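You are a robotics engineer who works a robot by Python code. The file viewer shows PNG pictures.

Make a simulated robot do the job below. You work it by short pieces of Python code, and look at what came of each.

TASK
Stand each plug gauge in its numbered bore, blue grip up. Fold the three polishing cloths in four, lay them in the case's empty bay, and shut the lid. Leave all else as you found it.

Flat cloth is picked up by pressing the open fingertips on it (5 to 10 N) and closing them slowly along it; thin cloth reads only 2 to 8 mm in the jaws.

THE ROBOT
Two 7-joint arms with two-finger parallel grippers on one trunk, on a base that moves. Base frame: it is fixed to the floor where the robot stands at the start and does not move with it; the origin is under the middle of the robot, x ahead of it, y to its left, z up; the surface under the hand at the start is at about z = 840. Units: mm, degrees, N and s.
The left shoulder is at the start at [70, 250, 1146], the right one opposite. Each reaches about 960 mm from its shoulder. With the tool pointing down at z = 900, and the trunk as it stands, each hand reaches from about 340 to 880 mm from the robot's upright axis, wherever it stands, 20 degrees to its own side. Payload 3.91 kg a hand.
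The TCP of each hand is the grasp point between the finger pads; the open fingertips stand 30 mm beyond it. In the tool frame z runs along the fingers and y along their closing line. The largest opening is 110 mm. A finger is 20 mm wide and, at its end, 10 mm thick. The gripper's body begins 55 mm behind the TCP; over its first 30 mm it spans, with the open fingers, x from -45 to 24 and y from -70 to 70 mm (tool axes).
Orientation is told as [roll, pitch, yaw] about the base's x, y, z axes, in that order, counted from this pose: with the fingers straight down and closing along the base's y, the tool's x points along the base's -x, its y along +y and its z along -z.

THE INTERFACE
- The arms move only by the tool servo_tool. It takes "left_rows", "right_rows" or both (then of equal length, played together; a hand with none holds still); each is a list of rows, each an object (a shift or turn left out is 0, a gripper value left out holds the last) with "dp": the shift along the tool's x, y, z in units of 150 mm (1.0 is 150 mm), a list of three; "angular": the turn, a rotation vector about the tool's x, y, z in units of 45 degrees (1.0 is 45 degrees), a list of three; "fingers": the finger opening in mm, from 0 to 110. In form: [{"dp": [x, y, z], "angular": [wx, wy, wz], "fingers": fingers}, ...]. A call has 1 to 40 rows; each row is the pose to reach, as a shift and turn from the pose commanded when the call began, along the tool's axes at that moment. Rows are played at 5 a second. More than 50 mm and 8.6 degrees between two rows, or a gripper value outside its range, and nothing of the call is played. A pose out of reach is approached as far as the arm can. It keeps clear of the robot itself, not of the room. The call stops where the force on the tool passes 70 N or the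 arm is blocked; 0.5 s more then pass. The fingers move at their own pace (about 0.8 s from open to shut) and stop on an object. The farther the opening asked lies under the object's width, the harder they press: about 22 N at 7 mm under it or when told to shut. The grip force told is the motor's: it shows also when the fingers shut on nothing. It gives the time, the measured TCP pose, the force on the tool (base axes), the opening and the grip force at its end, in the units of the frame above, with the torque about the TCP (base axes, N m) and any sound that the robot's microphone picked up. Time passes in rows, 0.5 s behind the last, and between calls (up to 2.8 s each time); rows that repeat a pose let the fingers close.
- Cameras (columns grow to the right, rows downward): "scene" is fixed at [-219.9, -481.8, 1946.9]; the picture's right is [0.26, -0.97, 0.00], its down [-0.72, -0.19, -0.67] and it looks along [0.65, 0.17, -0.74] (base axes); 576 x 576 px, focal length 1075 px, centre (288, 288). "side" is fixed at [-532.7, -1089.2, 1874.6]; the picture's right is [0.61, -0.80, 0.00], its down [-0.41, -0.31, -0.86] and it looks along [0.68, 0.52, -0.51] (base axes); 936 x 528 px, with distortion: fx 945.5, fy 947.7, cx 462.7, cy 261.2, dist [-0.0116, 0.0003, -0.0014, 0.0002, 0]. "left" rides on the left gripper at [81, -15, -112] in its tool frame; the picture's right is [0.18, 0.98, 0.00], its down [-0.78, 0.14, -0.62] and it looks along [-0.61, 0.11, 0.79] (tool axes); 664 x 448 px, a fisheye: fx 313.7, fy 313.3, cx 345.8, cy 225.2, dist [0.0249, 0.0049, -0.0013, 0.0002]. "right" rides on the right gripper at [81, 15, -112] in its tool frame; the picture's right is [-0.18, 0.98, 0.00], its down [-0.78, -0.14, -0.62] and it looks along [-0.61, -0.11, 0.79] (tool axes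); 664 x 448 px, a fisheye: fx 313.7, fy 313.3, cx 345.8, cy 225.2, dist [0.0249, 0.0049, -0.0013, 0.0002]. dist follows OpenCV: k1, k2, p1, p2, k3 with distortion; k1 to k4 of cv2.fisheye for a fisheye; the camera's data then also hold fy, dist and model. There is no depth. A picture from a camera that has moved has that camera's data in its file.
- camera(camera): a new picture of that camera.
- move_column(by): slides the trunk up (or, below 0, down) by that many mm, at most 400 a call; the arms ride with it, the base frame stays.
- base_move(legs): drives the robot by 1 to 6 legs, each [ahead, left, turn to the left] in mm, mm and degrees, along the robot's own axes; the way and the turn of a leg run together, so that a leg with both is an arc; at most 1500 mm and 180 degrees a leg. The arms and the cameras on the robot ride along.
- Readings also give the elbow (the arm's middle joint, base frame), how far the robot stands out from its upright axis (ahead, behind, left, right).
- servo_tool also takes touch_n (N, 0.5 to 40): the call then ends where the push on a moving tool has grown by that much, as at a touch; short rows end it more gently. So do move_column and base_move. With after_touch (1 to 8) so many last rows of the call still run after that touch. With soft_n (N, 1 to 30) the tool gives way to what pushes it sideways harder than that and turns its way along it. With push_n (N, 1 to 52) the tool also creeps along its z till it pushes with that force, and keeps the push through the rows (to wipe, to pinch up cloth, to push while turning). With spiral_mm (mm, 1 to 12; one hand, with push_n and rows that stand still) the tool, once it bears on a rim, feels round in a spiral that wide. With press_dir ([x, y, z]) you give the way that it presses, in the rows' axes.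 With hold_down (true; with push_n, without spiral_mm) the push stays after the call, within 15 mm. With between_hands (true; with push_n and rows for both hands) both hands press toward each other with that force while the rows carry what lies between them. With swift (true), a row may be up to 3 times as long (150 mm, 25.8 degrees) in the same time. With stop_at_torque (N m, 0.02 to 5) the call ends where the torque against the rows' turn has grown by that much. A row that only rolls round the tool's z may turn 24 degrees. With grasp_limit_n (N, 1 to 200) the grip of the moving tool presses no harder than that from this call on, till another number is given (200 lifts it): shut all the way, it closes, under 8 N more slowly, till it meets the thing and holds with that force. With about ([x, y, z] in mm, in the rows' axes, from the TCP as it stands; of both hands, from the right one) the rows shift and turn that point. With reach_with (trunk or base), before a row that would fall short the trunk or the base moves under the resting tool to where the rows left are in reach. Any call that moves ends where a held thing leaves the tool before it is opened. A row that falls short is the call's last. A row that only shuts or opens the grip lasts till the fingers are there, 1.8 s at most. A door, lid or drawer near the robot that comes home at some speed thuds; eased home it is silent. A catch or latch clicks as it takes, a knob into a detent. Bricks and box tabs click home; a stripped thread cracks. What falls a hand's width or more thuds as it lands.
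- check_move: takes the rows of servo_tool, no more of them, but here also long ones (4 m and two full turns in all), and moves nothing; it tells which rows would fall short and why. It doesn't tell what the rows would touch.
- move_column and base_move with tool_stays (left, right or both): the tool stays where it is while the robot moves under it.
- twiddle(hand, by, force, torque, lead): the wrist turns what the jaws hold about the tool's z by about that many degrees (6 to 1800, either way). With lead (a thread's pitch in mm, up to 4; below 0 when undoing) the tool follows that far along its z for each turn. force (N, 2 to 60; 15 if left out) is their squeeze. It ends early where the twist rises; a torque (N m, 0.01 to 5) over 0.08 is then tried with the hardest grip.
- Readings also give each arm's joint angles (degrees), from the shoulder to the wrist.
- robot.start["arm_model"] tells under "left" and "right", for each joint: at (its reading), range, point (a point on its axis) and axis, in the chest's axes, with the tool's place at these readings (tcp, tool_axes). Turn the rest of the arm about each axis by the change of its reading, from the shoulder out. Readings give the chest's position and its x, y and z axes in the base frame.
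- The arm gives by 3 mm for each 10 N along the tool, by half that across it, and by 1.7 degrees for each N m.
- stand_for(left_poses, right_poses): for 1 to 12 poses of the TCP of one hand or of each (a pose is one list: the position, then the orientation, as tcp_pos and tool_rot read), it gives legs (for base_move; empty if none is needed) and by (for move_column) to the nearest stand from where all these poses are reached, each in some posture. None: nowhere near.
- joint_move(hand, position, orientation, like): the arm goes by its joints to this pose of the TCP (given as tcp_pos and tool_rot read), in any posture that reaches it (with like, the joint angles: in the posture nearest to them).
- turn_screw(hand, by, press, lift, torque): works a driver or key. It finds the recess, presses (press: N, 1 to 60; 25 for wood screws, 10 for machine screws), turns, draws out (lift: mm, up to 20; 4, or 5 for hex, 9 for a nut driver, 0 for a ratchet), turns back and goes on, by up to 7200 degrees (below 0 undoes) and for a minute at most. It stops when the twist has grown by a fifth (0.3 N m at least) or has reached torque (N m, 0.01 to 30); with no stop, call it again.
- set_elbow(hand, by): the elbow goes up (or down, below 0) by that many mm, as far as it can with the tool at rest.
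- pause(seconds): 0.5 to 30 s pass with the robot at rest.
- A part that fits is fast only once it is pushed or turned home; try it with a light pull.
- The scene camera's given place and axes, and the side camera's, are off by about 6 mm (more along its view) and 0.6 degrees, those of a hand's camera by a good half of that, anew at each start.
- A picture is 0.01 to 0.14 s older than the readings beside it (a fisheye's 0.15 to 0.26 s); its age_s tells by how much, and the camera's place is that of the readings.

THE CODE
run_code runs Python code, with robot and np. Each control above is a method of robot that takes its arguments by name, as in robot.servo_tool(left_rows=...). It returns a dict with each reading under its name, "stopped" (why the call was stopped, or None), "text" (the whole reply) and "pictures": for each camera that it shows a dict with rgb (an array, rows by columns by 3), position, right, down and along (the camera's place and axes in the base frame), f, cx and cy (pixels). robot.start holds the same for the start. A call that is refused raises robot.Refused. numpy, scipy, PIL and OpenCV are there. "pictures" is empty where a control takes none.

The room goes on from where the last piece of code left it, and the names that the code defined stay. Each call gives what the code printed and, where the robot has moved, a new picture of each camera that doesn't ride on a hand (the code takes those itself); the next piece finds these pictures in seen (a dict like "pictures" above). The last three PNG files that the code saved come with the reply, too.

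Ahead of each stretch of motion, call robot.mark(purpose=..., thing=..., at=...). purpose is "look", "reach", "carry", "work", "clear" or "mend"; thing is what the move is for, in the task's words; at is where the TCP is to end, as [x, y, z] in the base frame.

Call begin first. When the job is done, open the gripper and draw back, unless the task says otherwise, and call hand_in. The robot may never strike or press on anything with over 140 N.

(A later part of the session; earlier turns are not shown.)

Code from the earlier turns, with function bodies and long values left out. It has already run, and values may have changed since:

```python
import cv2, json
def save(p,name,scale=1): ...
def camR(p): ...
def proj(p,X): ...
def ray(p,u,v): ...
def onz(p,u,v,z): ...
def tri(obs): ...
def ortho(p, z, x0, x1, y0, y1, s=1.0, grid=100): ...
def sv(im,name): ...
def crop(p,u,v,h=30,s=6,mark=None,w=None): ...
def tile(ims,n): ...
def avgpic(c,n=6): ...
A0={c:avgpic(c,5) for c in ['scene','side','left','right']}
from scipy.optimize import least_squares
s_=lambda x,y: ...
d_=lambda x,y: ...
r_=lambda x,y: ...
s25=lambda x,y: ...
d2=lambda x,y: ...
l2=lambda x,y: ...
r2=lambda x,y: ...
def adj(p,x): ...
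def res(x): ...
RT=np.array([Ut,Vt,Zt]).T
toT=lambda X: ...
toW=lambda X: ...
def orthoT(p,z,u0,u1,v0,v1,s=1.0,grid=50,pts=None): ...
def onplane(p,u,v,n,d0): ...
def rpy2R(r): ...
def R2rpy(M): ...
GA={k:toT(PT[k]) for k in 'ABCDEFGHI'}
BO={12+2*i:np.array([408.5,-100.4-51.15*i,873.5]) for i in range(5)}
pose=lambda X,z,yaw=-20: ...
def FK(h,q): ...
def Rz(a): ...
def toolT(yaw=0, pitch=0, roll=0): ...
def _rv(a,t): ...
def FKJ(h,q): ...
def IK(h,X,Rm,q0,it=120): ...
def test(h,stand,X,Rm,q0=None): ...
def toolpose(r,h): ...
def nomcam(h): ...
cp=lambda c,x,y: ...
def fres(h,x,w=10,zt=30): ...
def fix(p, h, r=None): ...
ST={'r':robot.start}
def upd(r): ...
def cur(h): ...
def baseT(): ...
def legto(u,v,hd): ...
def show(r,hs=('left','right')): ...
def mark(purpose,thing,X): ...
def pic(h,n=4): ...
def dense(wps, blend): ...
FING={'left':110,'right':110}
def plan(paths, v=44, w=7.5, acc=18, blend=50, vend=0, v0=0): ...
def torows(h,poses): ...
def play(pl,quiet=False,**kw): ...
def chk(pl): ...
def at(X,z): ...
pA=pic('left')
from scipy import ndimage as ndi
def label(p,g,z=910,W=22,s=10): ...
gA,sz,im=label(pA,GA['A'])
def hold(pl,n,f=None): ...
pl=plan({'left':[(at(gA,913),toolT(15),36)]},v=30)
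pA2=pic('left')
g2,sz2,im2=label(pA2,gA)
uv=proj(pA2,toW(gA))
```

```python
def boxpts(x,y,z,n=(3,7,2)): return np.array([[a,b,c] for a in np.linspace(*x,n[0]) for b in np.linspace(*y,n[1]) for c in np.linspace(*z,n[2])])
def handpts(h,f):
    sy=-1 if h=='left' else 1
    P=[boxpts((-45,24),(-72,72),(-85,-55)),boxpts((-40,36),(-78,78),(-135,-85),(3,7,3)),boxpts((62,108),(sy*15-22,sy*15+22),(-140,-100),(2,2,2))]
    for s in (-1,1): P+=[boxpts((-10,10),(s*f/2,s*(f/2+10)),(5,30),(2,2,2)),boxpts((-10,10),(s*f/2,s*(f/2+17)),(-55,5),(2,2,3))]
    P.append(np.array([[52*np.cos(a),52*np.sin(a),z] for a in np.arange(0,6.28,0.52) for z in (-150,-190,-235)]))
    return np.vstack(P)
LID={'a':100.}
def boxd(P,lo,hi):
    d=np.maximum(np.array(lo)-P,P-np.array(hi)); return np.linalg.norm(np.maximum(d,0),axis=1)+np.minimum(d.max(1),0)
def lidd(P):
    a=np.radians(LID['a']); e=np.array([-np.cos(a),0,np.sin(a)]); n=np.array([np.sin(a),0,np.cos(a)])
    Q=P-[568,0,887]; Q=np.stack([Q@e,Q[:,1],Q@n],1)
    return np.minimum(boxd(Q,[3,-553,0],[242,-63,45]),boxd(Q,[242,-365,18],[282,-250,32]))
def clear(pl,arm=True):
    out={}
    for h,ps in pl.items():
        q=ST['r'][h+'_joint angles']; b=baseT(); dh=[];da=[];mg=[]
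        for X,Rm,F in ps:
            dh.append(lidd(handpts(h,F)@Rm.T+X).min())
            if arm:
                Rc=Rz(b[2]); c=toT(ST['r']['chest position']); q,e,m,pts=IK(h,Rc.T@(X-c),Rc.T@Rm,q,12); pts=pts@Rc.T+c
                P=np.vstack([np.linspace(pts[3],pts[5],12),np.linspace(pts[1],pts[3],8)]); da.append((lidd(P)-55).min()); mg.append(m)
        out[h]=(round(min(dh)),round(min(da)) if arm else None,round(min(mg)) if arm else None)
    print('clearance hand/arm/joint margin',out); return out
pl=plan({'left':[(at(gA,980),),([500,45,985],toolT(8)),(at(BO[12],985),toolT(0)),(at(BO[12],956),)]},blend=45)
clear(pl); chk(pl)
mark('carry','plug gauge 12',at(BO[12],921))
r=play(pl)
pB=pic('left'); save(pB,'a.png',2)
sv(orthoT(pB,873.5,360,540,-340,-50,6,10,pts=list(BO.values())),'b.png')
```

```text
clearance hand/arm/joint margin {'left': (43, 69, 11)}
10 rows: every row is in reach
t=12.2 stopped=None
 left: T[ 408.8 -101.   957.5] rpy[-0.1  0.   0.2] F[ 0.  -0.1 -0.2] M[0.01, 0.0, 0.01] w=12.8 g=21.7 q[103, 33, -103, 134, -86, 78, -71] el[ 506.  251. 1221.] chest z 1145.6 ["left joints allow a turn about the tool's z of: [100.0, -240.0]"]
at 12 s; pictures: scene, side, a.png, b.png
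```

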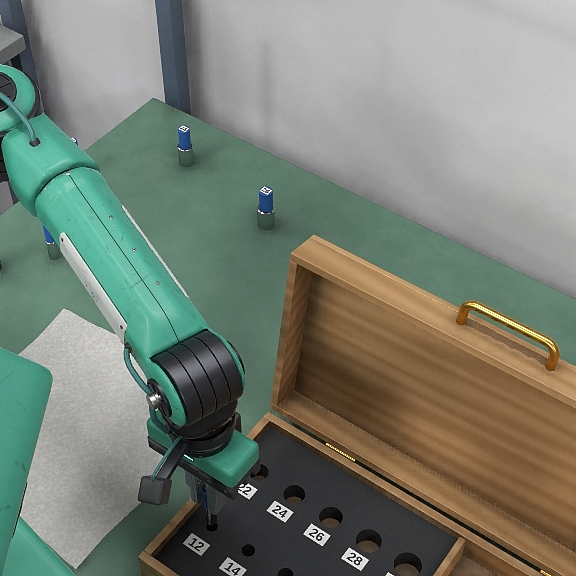

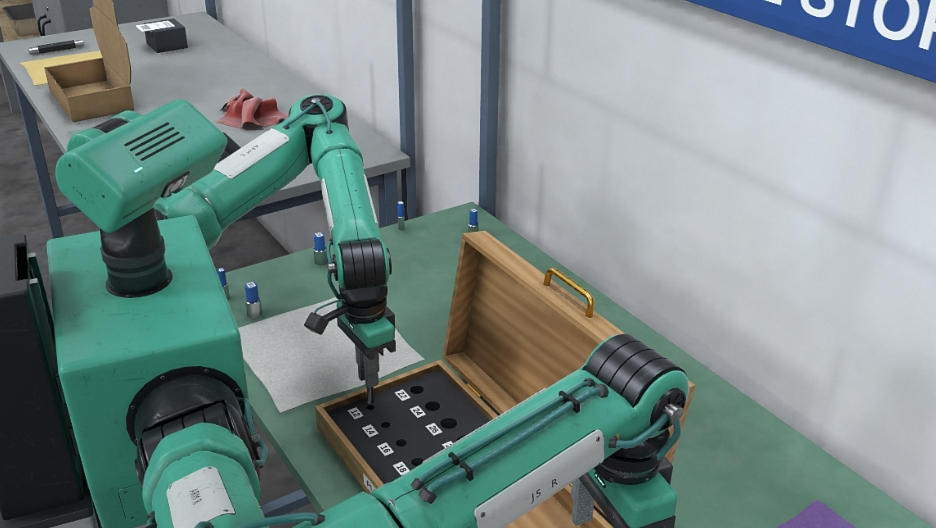

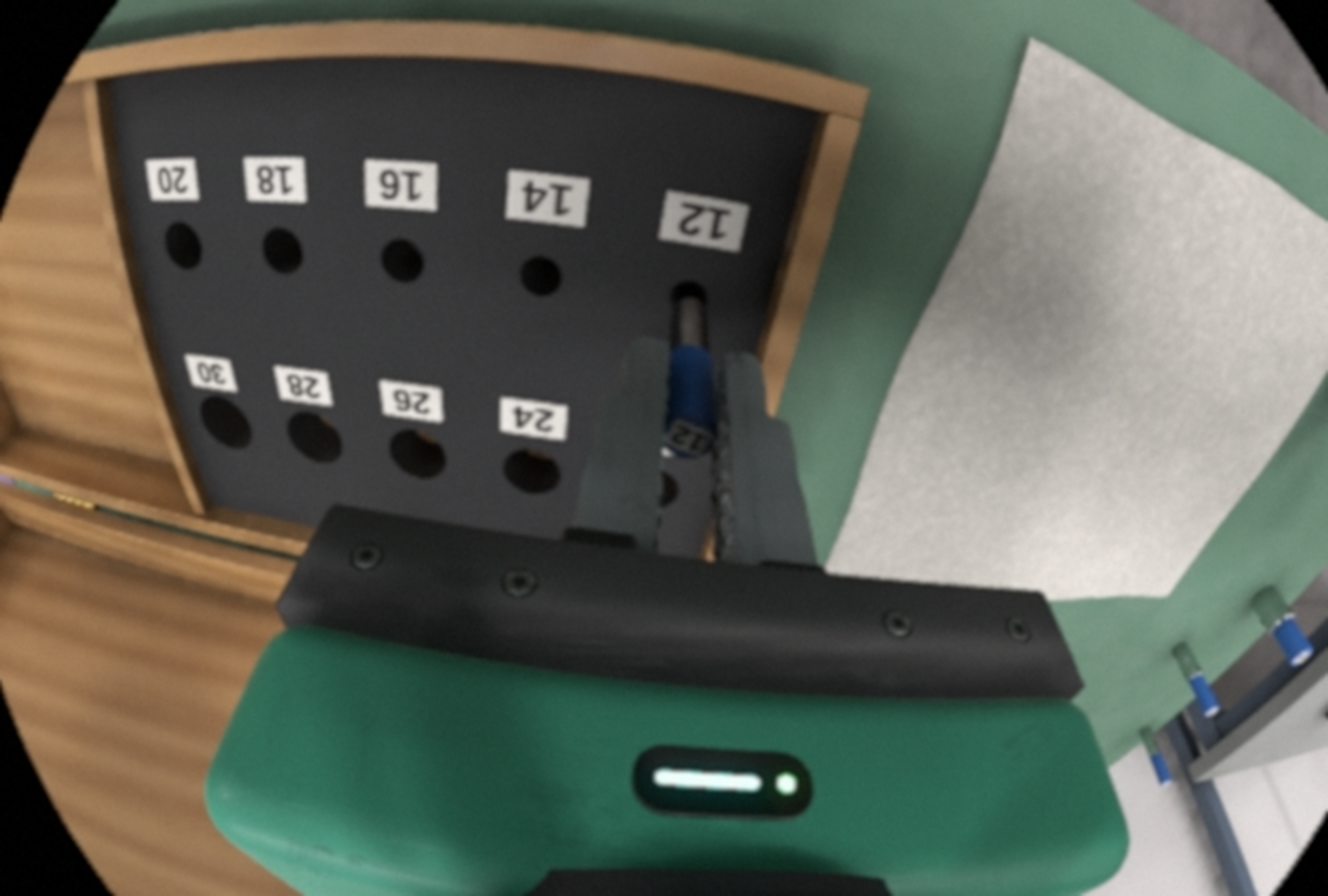

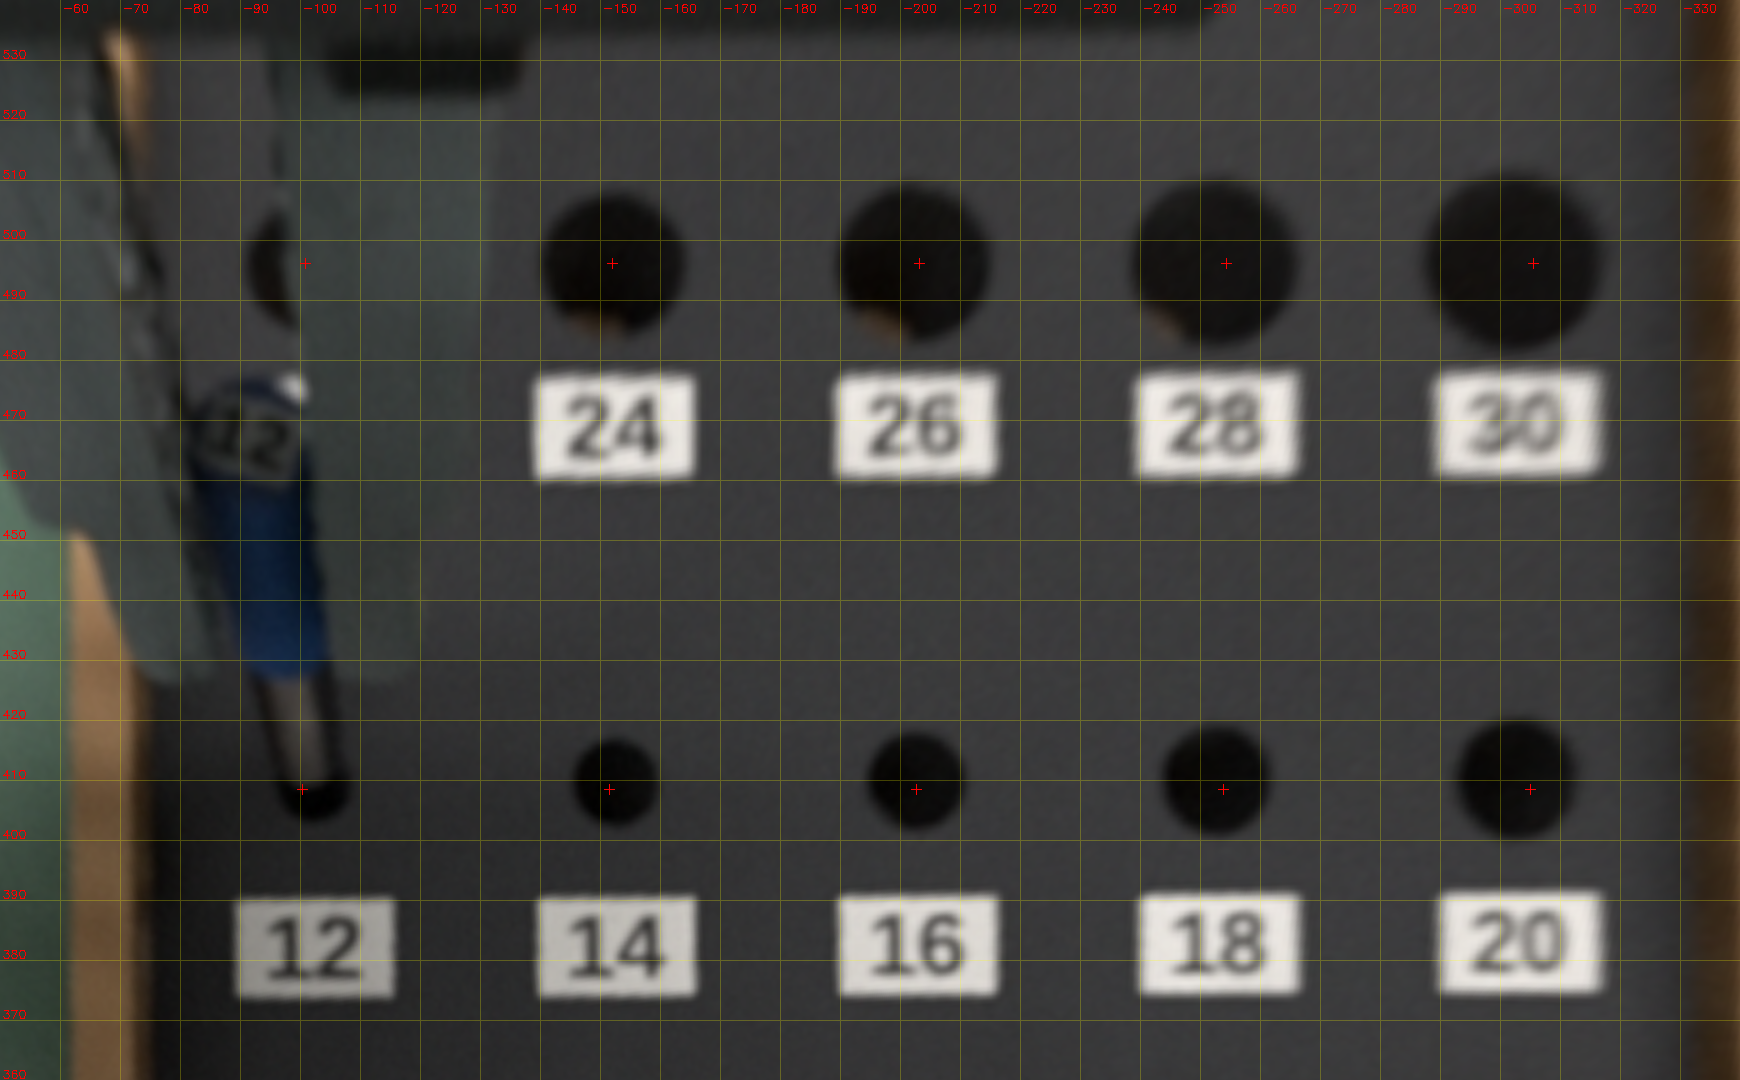

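```python
def findbores(p,z=870,s=5):
    u1,v1=540,-60
    im=orthoT(p,z,360,u1,-345,v1,s,0).astype(float); g=im.mean(2); out={}
    for b,B in BO.items():
        c=np.array([(u1-(B[0]-27))*s,(v1-B[1])*s]).astype(int); w=g[c[0]-14*s:c[0]+14*s,c[1]-20*s:c[1]+20*s]
        hi=np.percentile(w,90); lo=np.percentile(w,10)
        if hi<lo*1.8: continue
        m=w>(hi+lo)/2; lab,n=ndi.label(m); k=lab==(1+np.argmax(ndi.sum(m,lab,range(1,n+1))))
        hull=cv2.convexHull(np.argwhere(k)[:,::-1].astype(np.float32)); (cx,cy),sz,a=cv2.minAreaRect(hull); M=cv2.moments(hull)
        if abs(max(sz)/s-27.3)>1.8 or abs(min(sz)/s-17.5)>1.8 or M['m00']<0.92*sz[0]*sz[1]: continue
        cx,cy=M['m10']/M['m00'],M['m01']/M['m00']
        out[b]=proj(p,toW([u1-(c[0]-14*s+cy)/s,v1-(c[1]-20*s+cx)/s,z]))
    return out
def patt(b,x,du=0):
    i=(b-12)//2; return np.array([x[0],x[1],x[2]])+Rz(x[3])@np.array([87.7*(i//5)+du,-51.15*(i%5),0])
def fitbores(p,near=None,zp=None):
    ob=findbores(p)
    def f(x):
        r=[(proj(p,toW(patt(b,x,-27.9)))-uv)/0.3 for b,uv in ob.items()]
        return np.r_[np.concatenate(r),(x[3])/0.5,(x[2]-(zp or 870))/3]
    s=least_squares(f,[410,-101,870,0],loss='soft_l1'); print('labels',list(ob),'fit',s.x.round(2).tolist(),'rms px',round(np.sqrt(np.mean(s.fun**2))*0.3,2))
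    return s.x
xb=fitbores(pB)
ts=np.linspace(0,6.28,16); circ=lambda X,r:np.array([X+[r*np.cos(t),r*np.sin(t),0] for t in ts])
t,Rm=toT(pB['tcp']),RT.T@pB['Rt']
tip=t+Rm@[-1.7,0,75]
uv=proj(pB,toW(patt(12,xb)))
q=dict(pB); q['rgb']=(255*(pB['rgb']/255.)**0.55).astype(np.uint8)
Sx=pic('scene'); Dx=pic('side')
sv(tile([crop(q,*uv.round(),30,14),crop(q,*uv.round(),30,14,mark=np.vstack([proj(pB,toW(circ(tip,6))),proj(pB,toW(circ(patt(12,xb),6.5)))[::2]])),crop(Sx,212,518,30,14),crop(Dx,371,400,30,14)],2),'a.png')
sv(orthoT(q,xb[2],360,540,-340,-50,6,0,pts=[patt(b,xb) for b in BO]),'b.png')
o=[(fix(A0['left'],'left'),236.2,56.2),(pA,284.2,91.2)]; print(toT(tri(o)[0]),tri(o)[1])
o=[(fix(A0['left'],'left'),398.2,137.7),(pA,547.5,214),(pB,584.2,298.2)]; print(toT(tri(o)[0]),tri(o)[1])
```

```text
labels [12, 14, 16, 18, 20, 24, 26, 28, 30] fit [411.05, -102.1, 869.99, 0.31] rms px 0.16
[574.7   4.9 840.7] [0.2, 0.2]
[566.8 284.9 840.5] [1.1, 0.8, 0.3]
at 12 s; pictures: a.png, b.png
```

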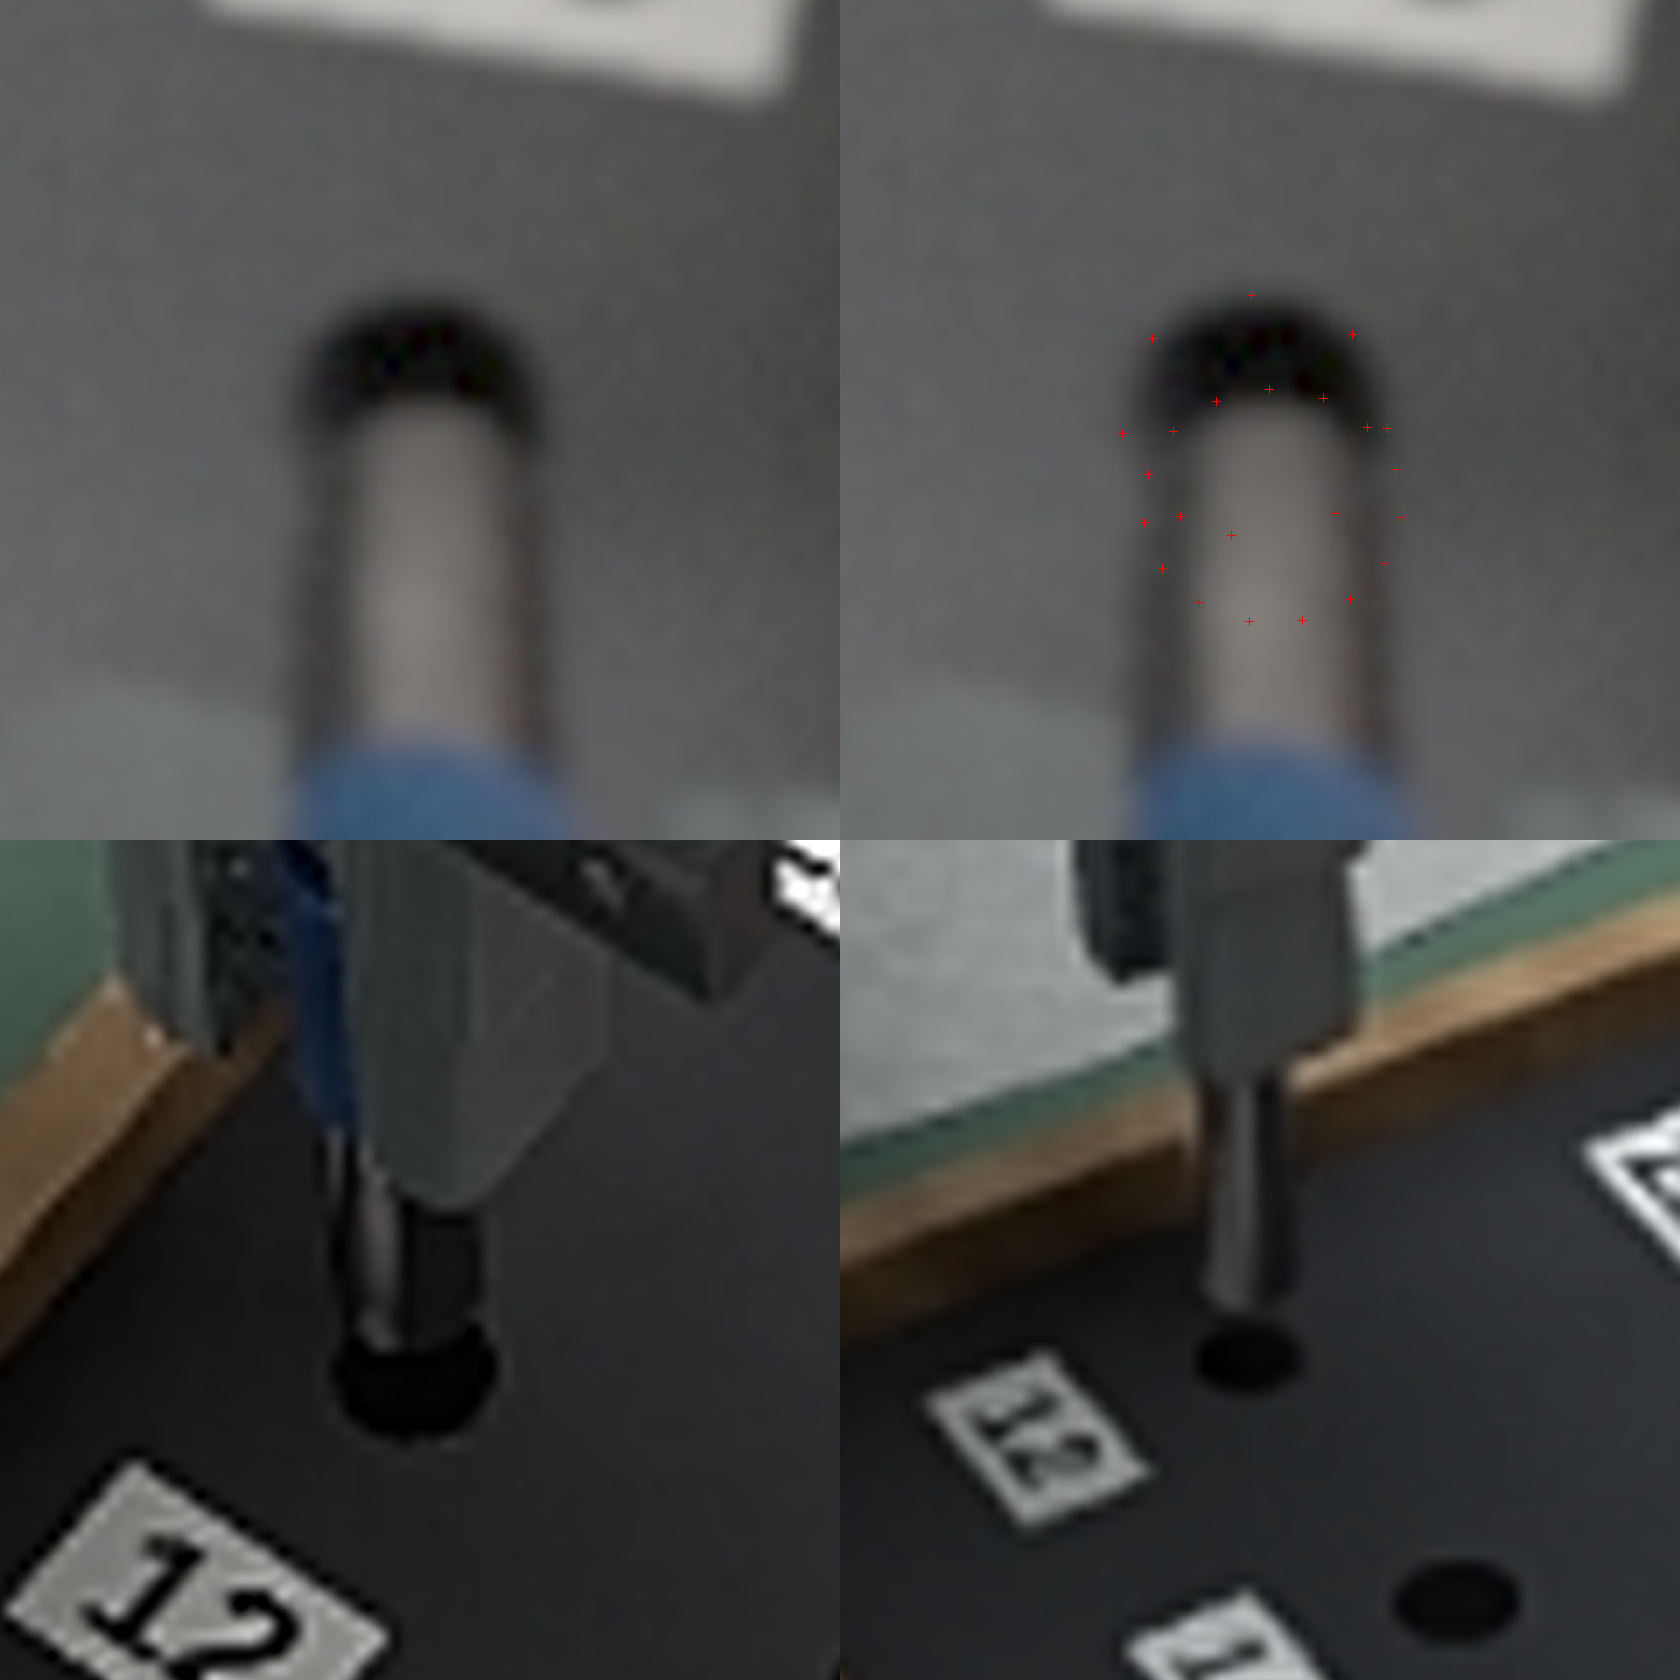

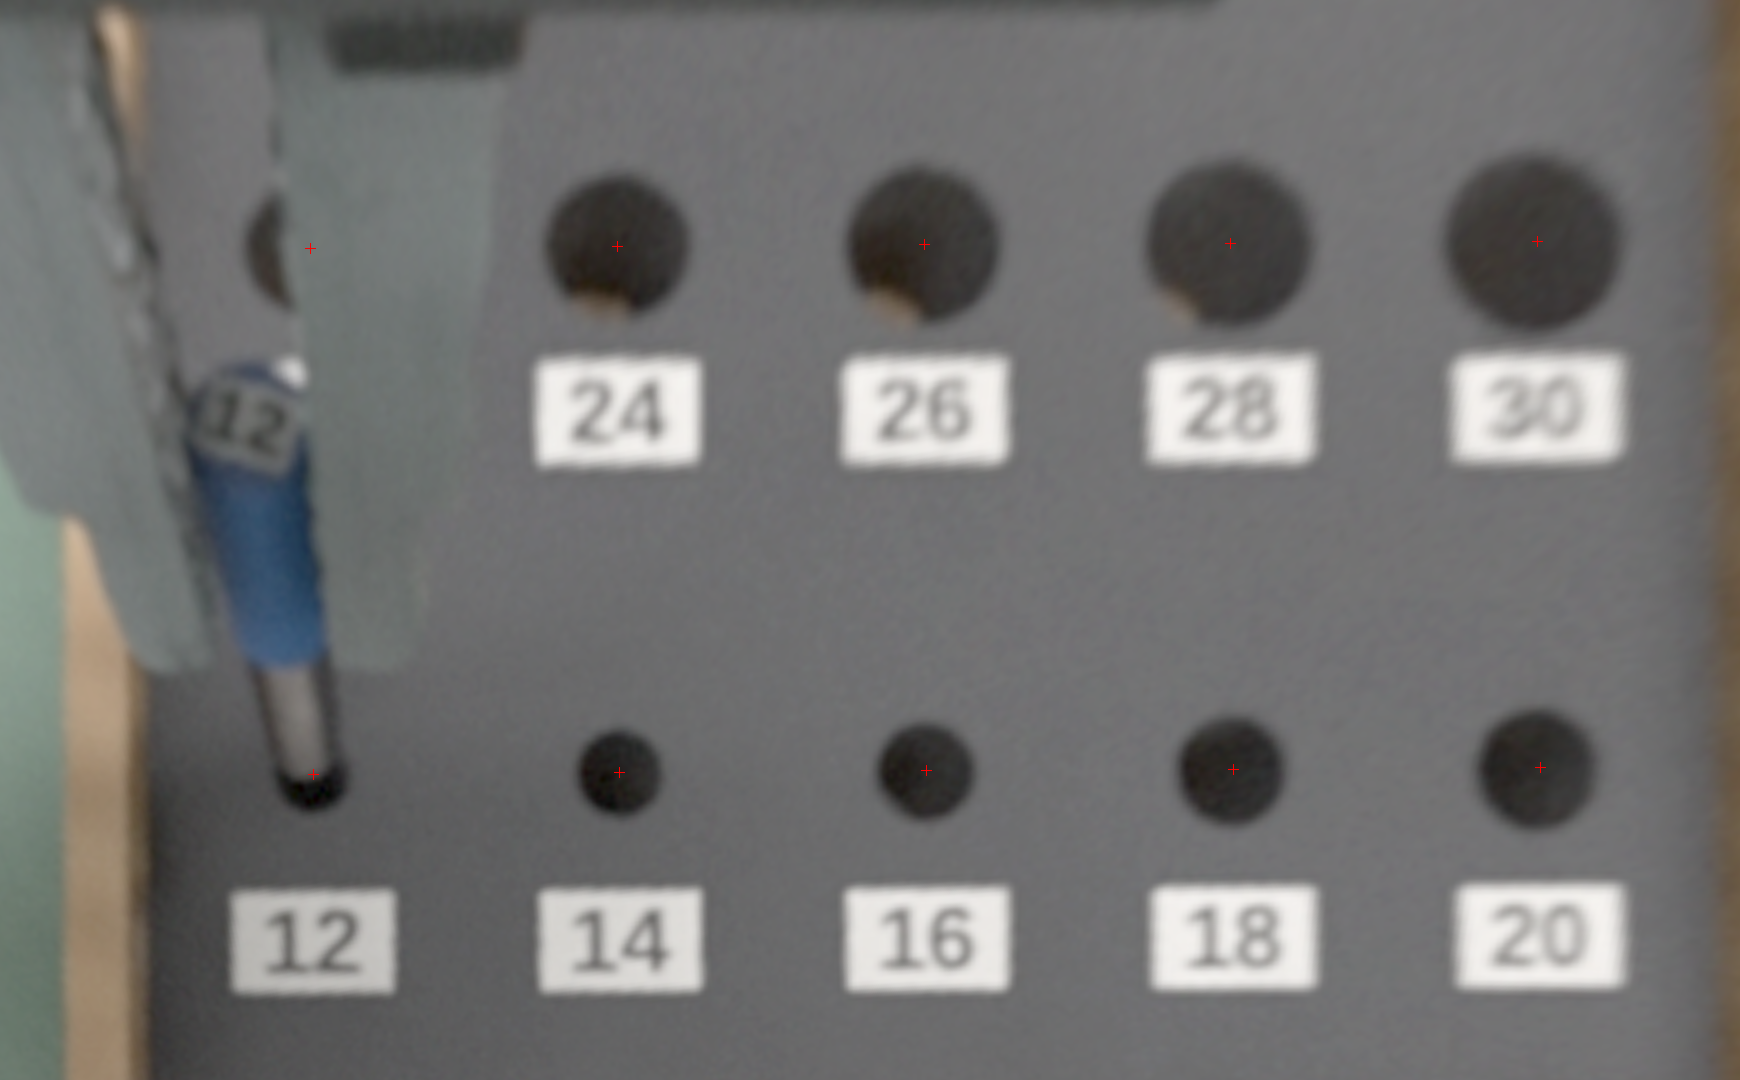

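```python
def line(h,X,step,first=None):
    t,Rm=cur(h); ps=[]
    if first is not None: ps.append((np.array(first,float),Rm,FING[h])); t=np.array(first,float)
    n=int(np.ceil(np.linalg.norm(X-t)/step)); ps+=[(t+(X-t)*i/n,Rm,FING[h]) for i in range(1,n+1)]
    return {h:ps}
T_=np.array([409.2,-101.8,0])
r=play(line('left',at(T_,914),4.5,first=at(T_,953)),touch_n=4)
```

```text
t=13.5 stopped=stopped in row 4 (left hand): the force on the tool changed by as much as was asked; the commanded pose now lies on the row's line, as far along as the tool got
 left: T[ 409.3 -102.   946.3] rpy[-0.1  0.1  0.3] F[-0.4 -0.   0.2] M[-0.02, 0.05, -0.01] w=12.8 g=21.8 q[102, 33, -104, 134, -88, 78, -70] el[ 508.  249. 1213.] chest z 1145.5 ["left joints allow a turn about the tool's z of: [100.0, -240.0]", "stopped in row 4 (left hand): the force on the tool changed by as much as was asked; the commanded pose now lies on the row's line, as far along as the tool got"]
at 14 s; pictures: scene, side
```

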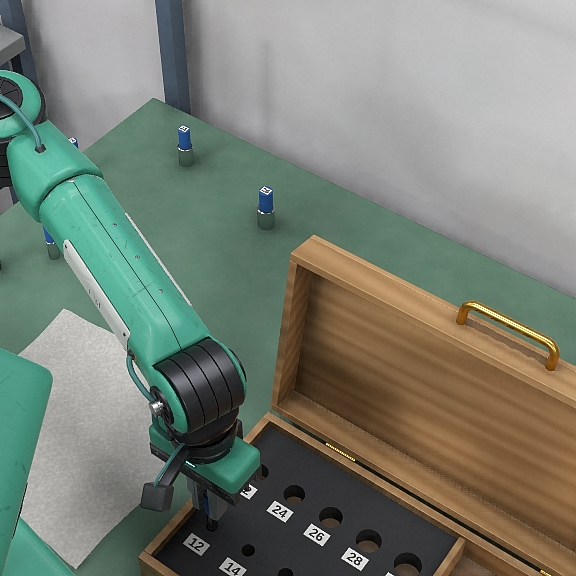

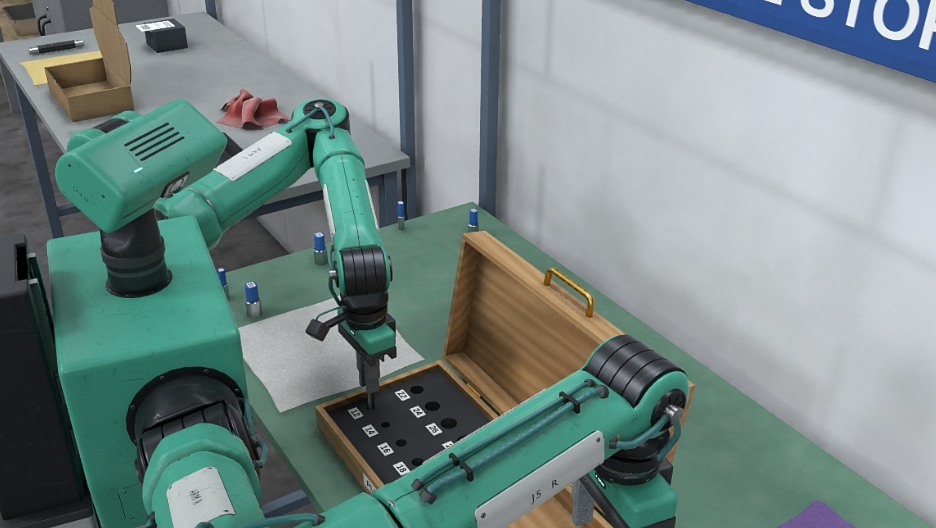

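```python
def gam(p,g=0.55):
    q=dict(p); q['rgb']=(255*(p['rgb']/255.)**g).astype(np.uint8); return q
pB2=pic('left',8); xb2=fitbores(pB2); uv=proj(pB2,toW(patt(12,xb2)))
Sx=pic('scene',8); Dx=pic('side',8)
t,Rm=toT(pB2['tcp']),RT.T@pB2['Rt']; tip=t+Rm@[-1.7,0,75]; print(tip)
sv(tile([crop(gam(pB2),*uv.round(),20,20),crop(gam(pB2),*uv.round(),20,20,mark=proj(pB2,toW(circ(patt(12,xb2),6.5)))),crop(gam(Sx),212,522,14,28),crop(gam(Dx),371,403,14,28)],2),'a.png')
uv=proj(pA2,toW(gA))
sv(tile([crop(gam(q),uv[0].round(),uv[1].round()-35,65,6) for q in (pA2,pB2)],2),'b.png')
```

```text
labels [12, 14, 16, 18, 20, 24, 26, 28, 30] fit [411.12, -101.79, 870.78, 0.31] rms px 0.2
[ 410.4 -102.1  871.2]
at 14 s; pictures: a.png, b.png
```

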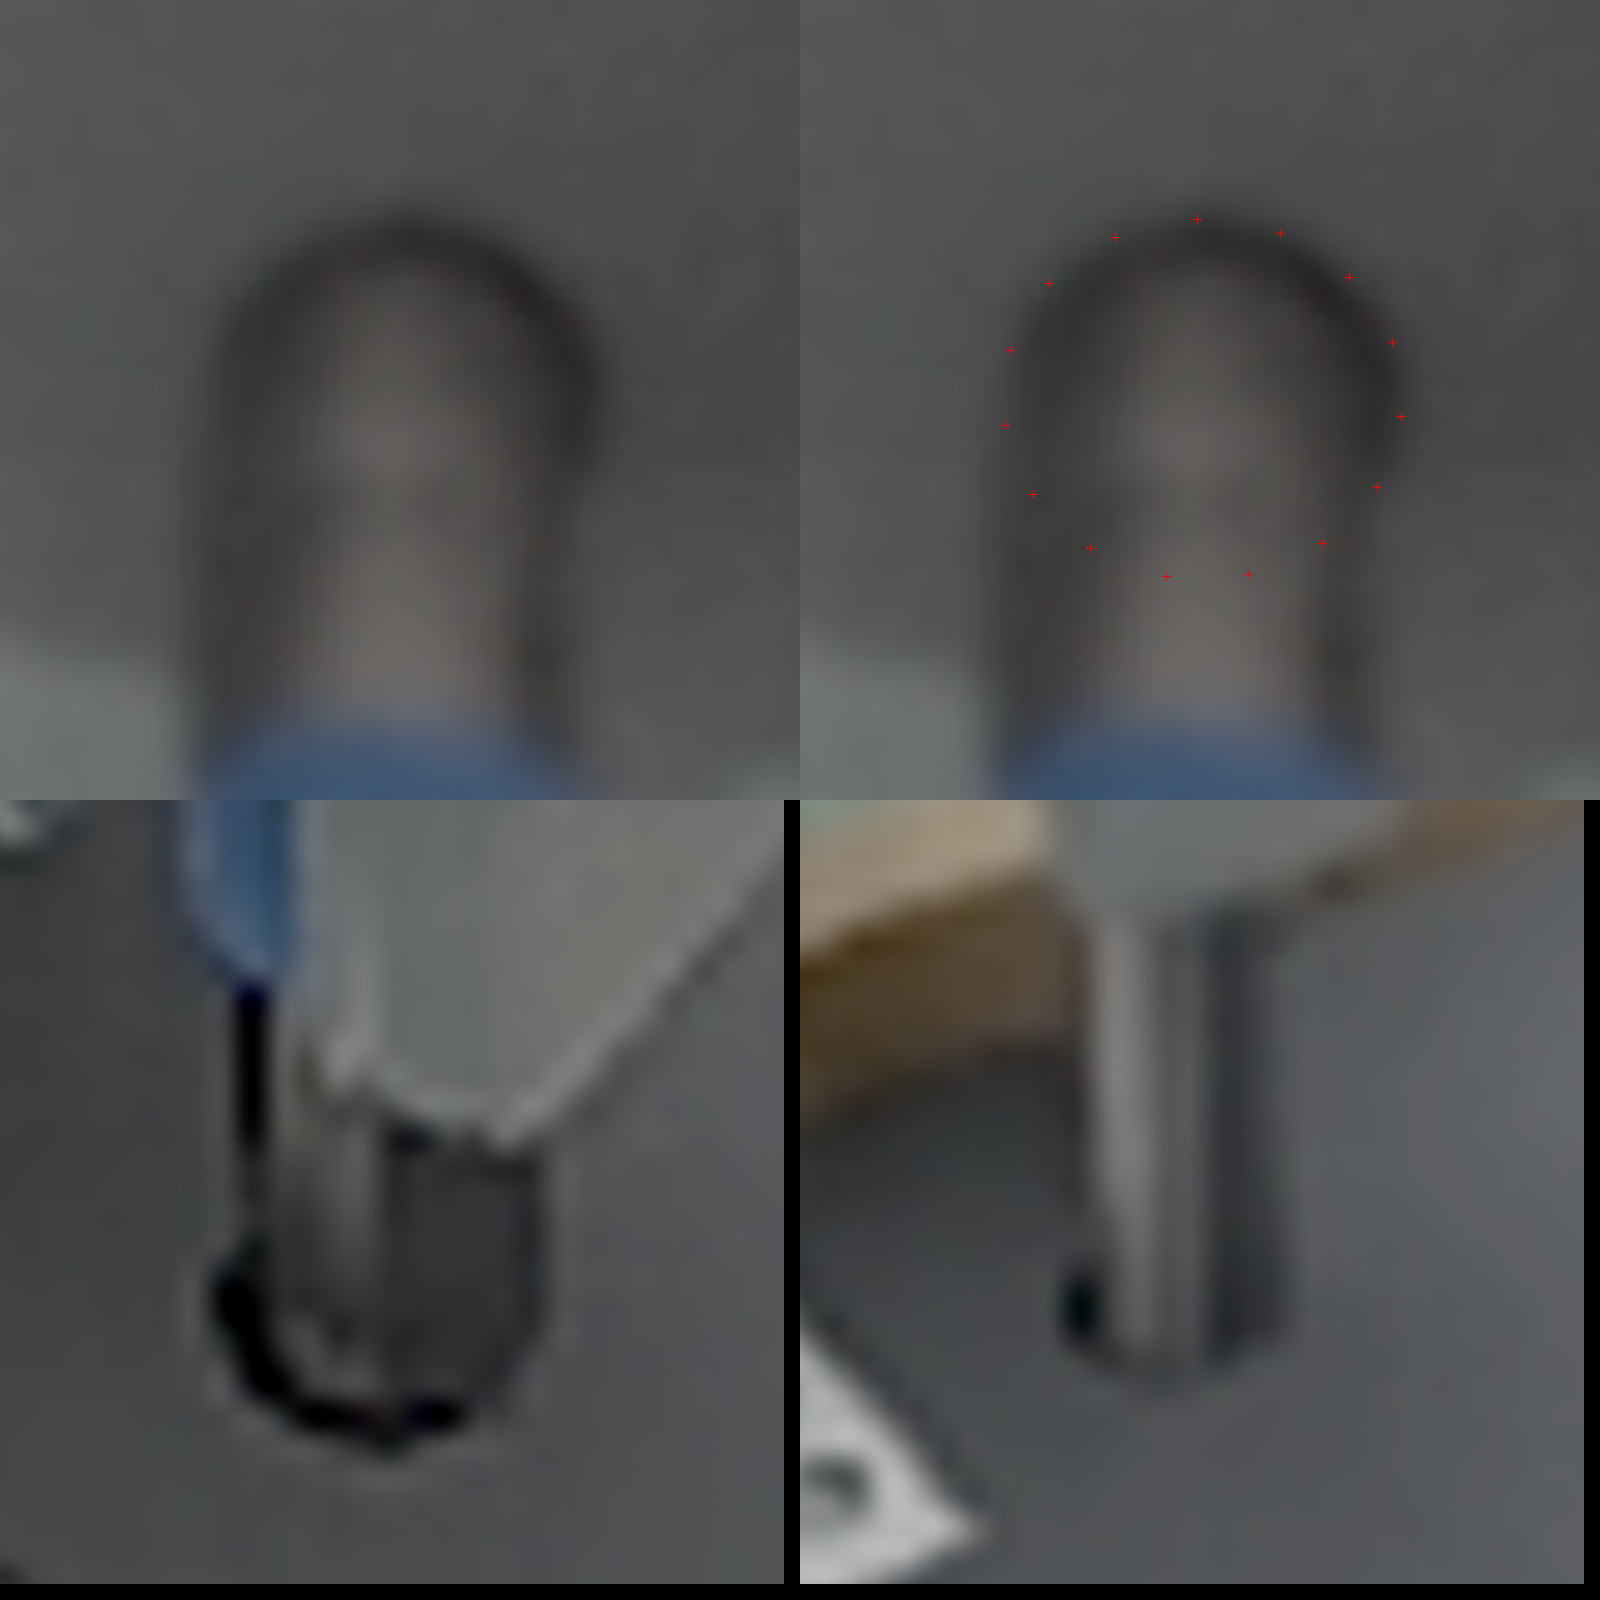

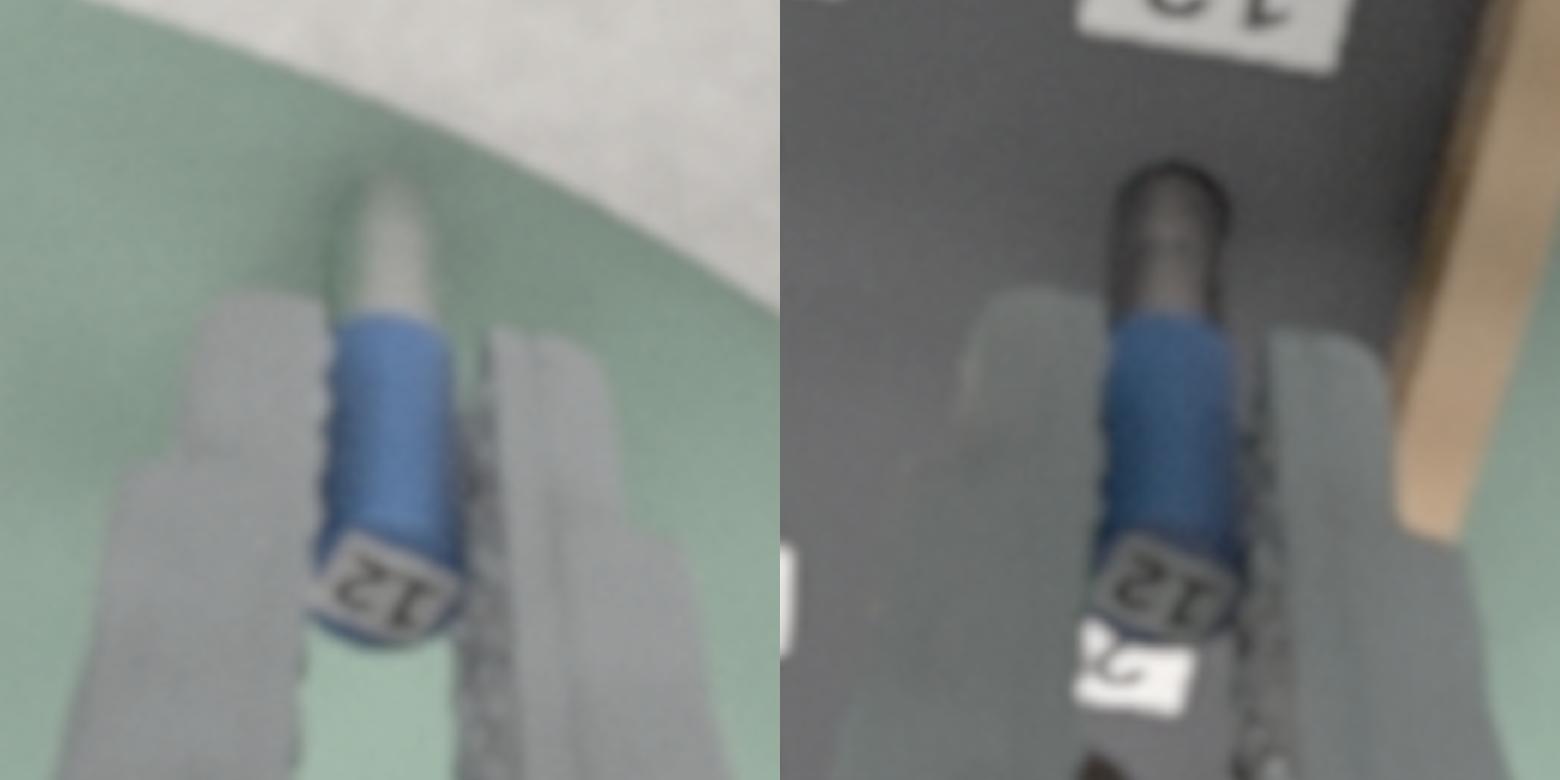

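```python
t,Rm=cur('left'); T_=t+[-0.6,0.8,0]
r=play(line('left',at(T_,914),4.5,first=at(T_,t[2]+0.3)),touch_n=4)
```

```text
t=15.9 stopped=stopped in row 9 (left hand): the force on the tool changed by as much as was asked; the commanded pose now lies on the row's line, as far along as the tool got
 left: T[ 408.7 -101.3  921.4] rpy[-0.1  0.1  0.3] F[-0.8  0.  -0.1] M[-0.02, 0.02, 0.01] w=12.8 g=21.7 q[99, 33, -106, 134, -92, 77, -70] el[ 512.  246. 1196.] chest z 1145.5 ["left joints allow a turn about the tool's z of: [100.0, -240.0]", "stopped in row 9 (left hand): the force on the tool changed by as much as was asked; the commanded pose now lies on the row's line, as far along as the tool got"]
at 16 s; pictures: scene, side
```

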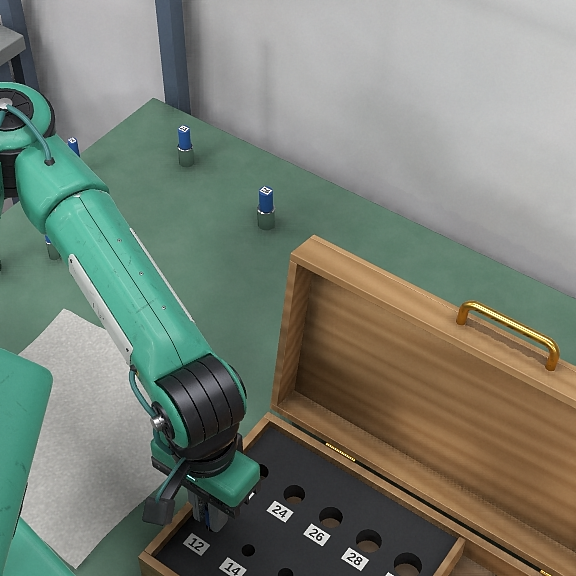

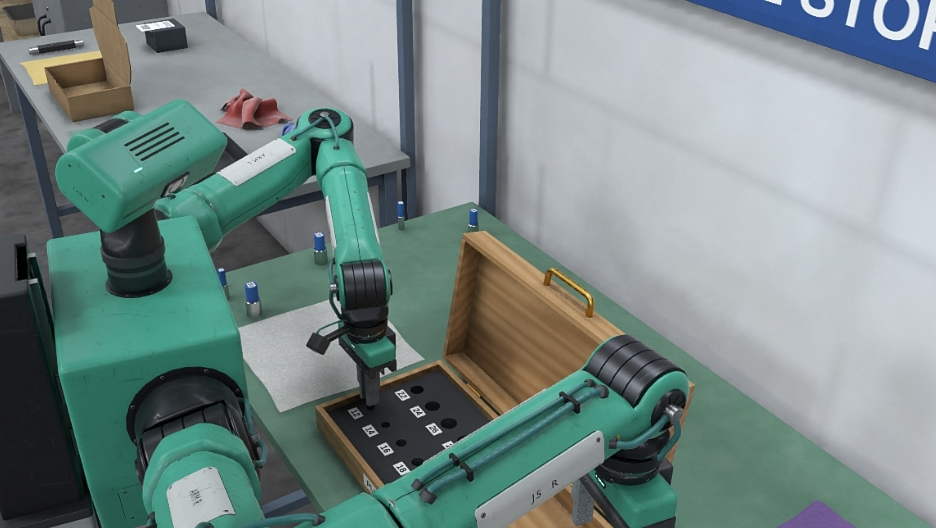

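```python
pB3=pic('left',6); xb3=fitbores(pB3); print(RT.T@pB3['Rt'],toT(pB3['tcp']))
ZG=907.5
def release_to(b,vias,G,Rg,fopen,fg=44,zh=960,hover=None,thing='plug gauge'):
    t,Rm=cur('left'); mark('clear',f'plug gauge {b}',at(t,985))
    FING['left']=fopen
    up=plan({'left':[(at(t,t[2]+45),Rm,fopen)]+vias+[(at(G,995),Rg,fg),(at(G,zh),Rg,fg)]},blend=[20]+[70]*len(vias)+[35])
    up['left']=[(t,Rm,fopen)]+up['left']
    return up
def run_split(pl,n,m2,**kw):
    return play(pl,**kw)
pl=release_to(12,[([425,-80,990],),([465,90,1000],toolT(8),44)],GA['G'],toolT(15),30,48)
clear(pl); chk(pl)
mark('reach','plug gauge 30',at(GA['G'],913))
r=play(pl)
def seeg(k):
    p=pic('left',5); g,sz,im=label(p,GA[k],ZG); print('gauge',k,g,sz)
    sv(tile([cv2.resize(p['rgb'],None,fx=1.5,fy=1.5,interpolation=cv2.INTER_CUBIC),im],2),'a.png'); return p,g
pG,g=seeg('G')
```

```text
labels [12, 14, 16, 18, 20, 24, 26, 28, 30] fit [410.99, -101.68, 870.42, 0.34] rms px 0.2
[[-1. -0. -0.]
 [-0.  1. -0.]
 [ 0. -0. -1.]] [ 408.4 -101.5  921.2]
clearance hand/arm/joint margin {'left': (99, 126, 3)}
15 rows: every row is in reach
t=20.2 stopped=None
 left: T[368.9 309.3 958.4] rpy[-0.1  0.3 14.8] F[0.2 0.2 0.5] M[-0.02, 0.02, 0.0] w=46.6 g=0.1 q[106, 116, -100, 139, -91, 98, -131] el[  52.  497. 1096.] chest z 1143.8 ["left joints allow a turn about the tool's z of: [40.0, -300.0]"]
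gauge G [366.6 306.7 907.5] [13.5 17. ]
at 20 s; pictures: scene, side, a.png
```

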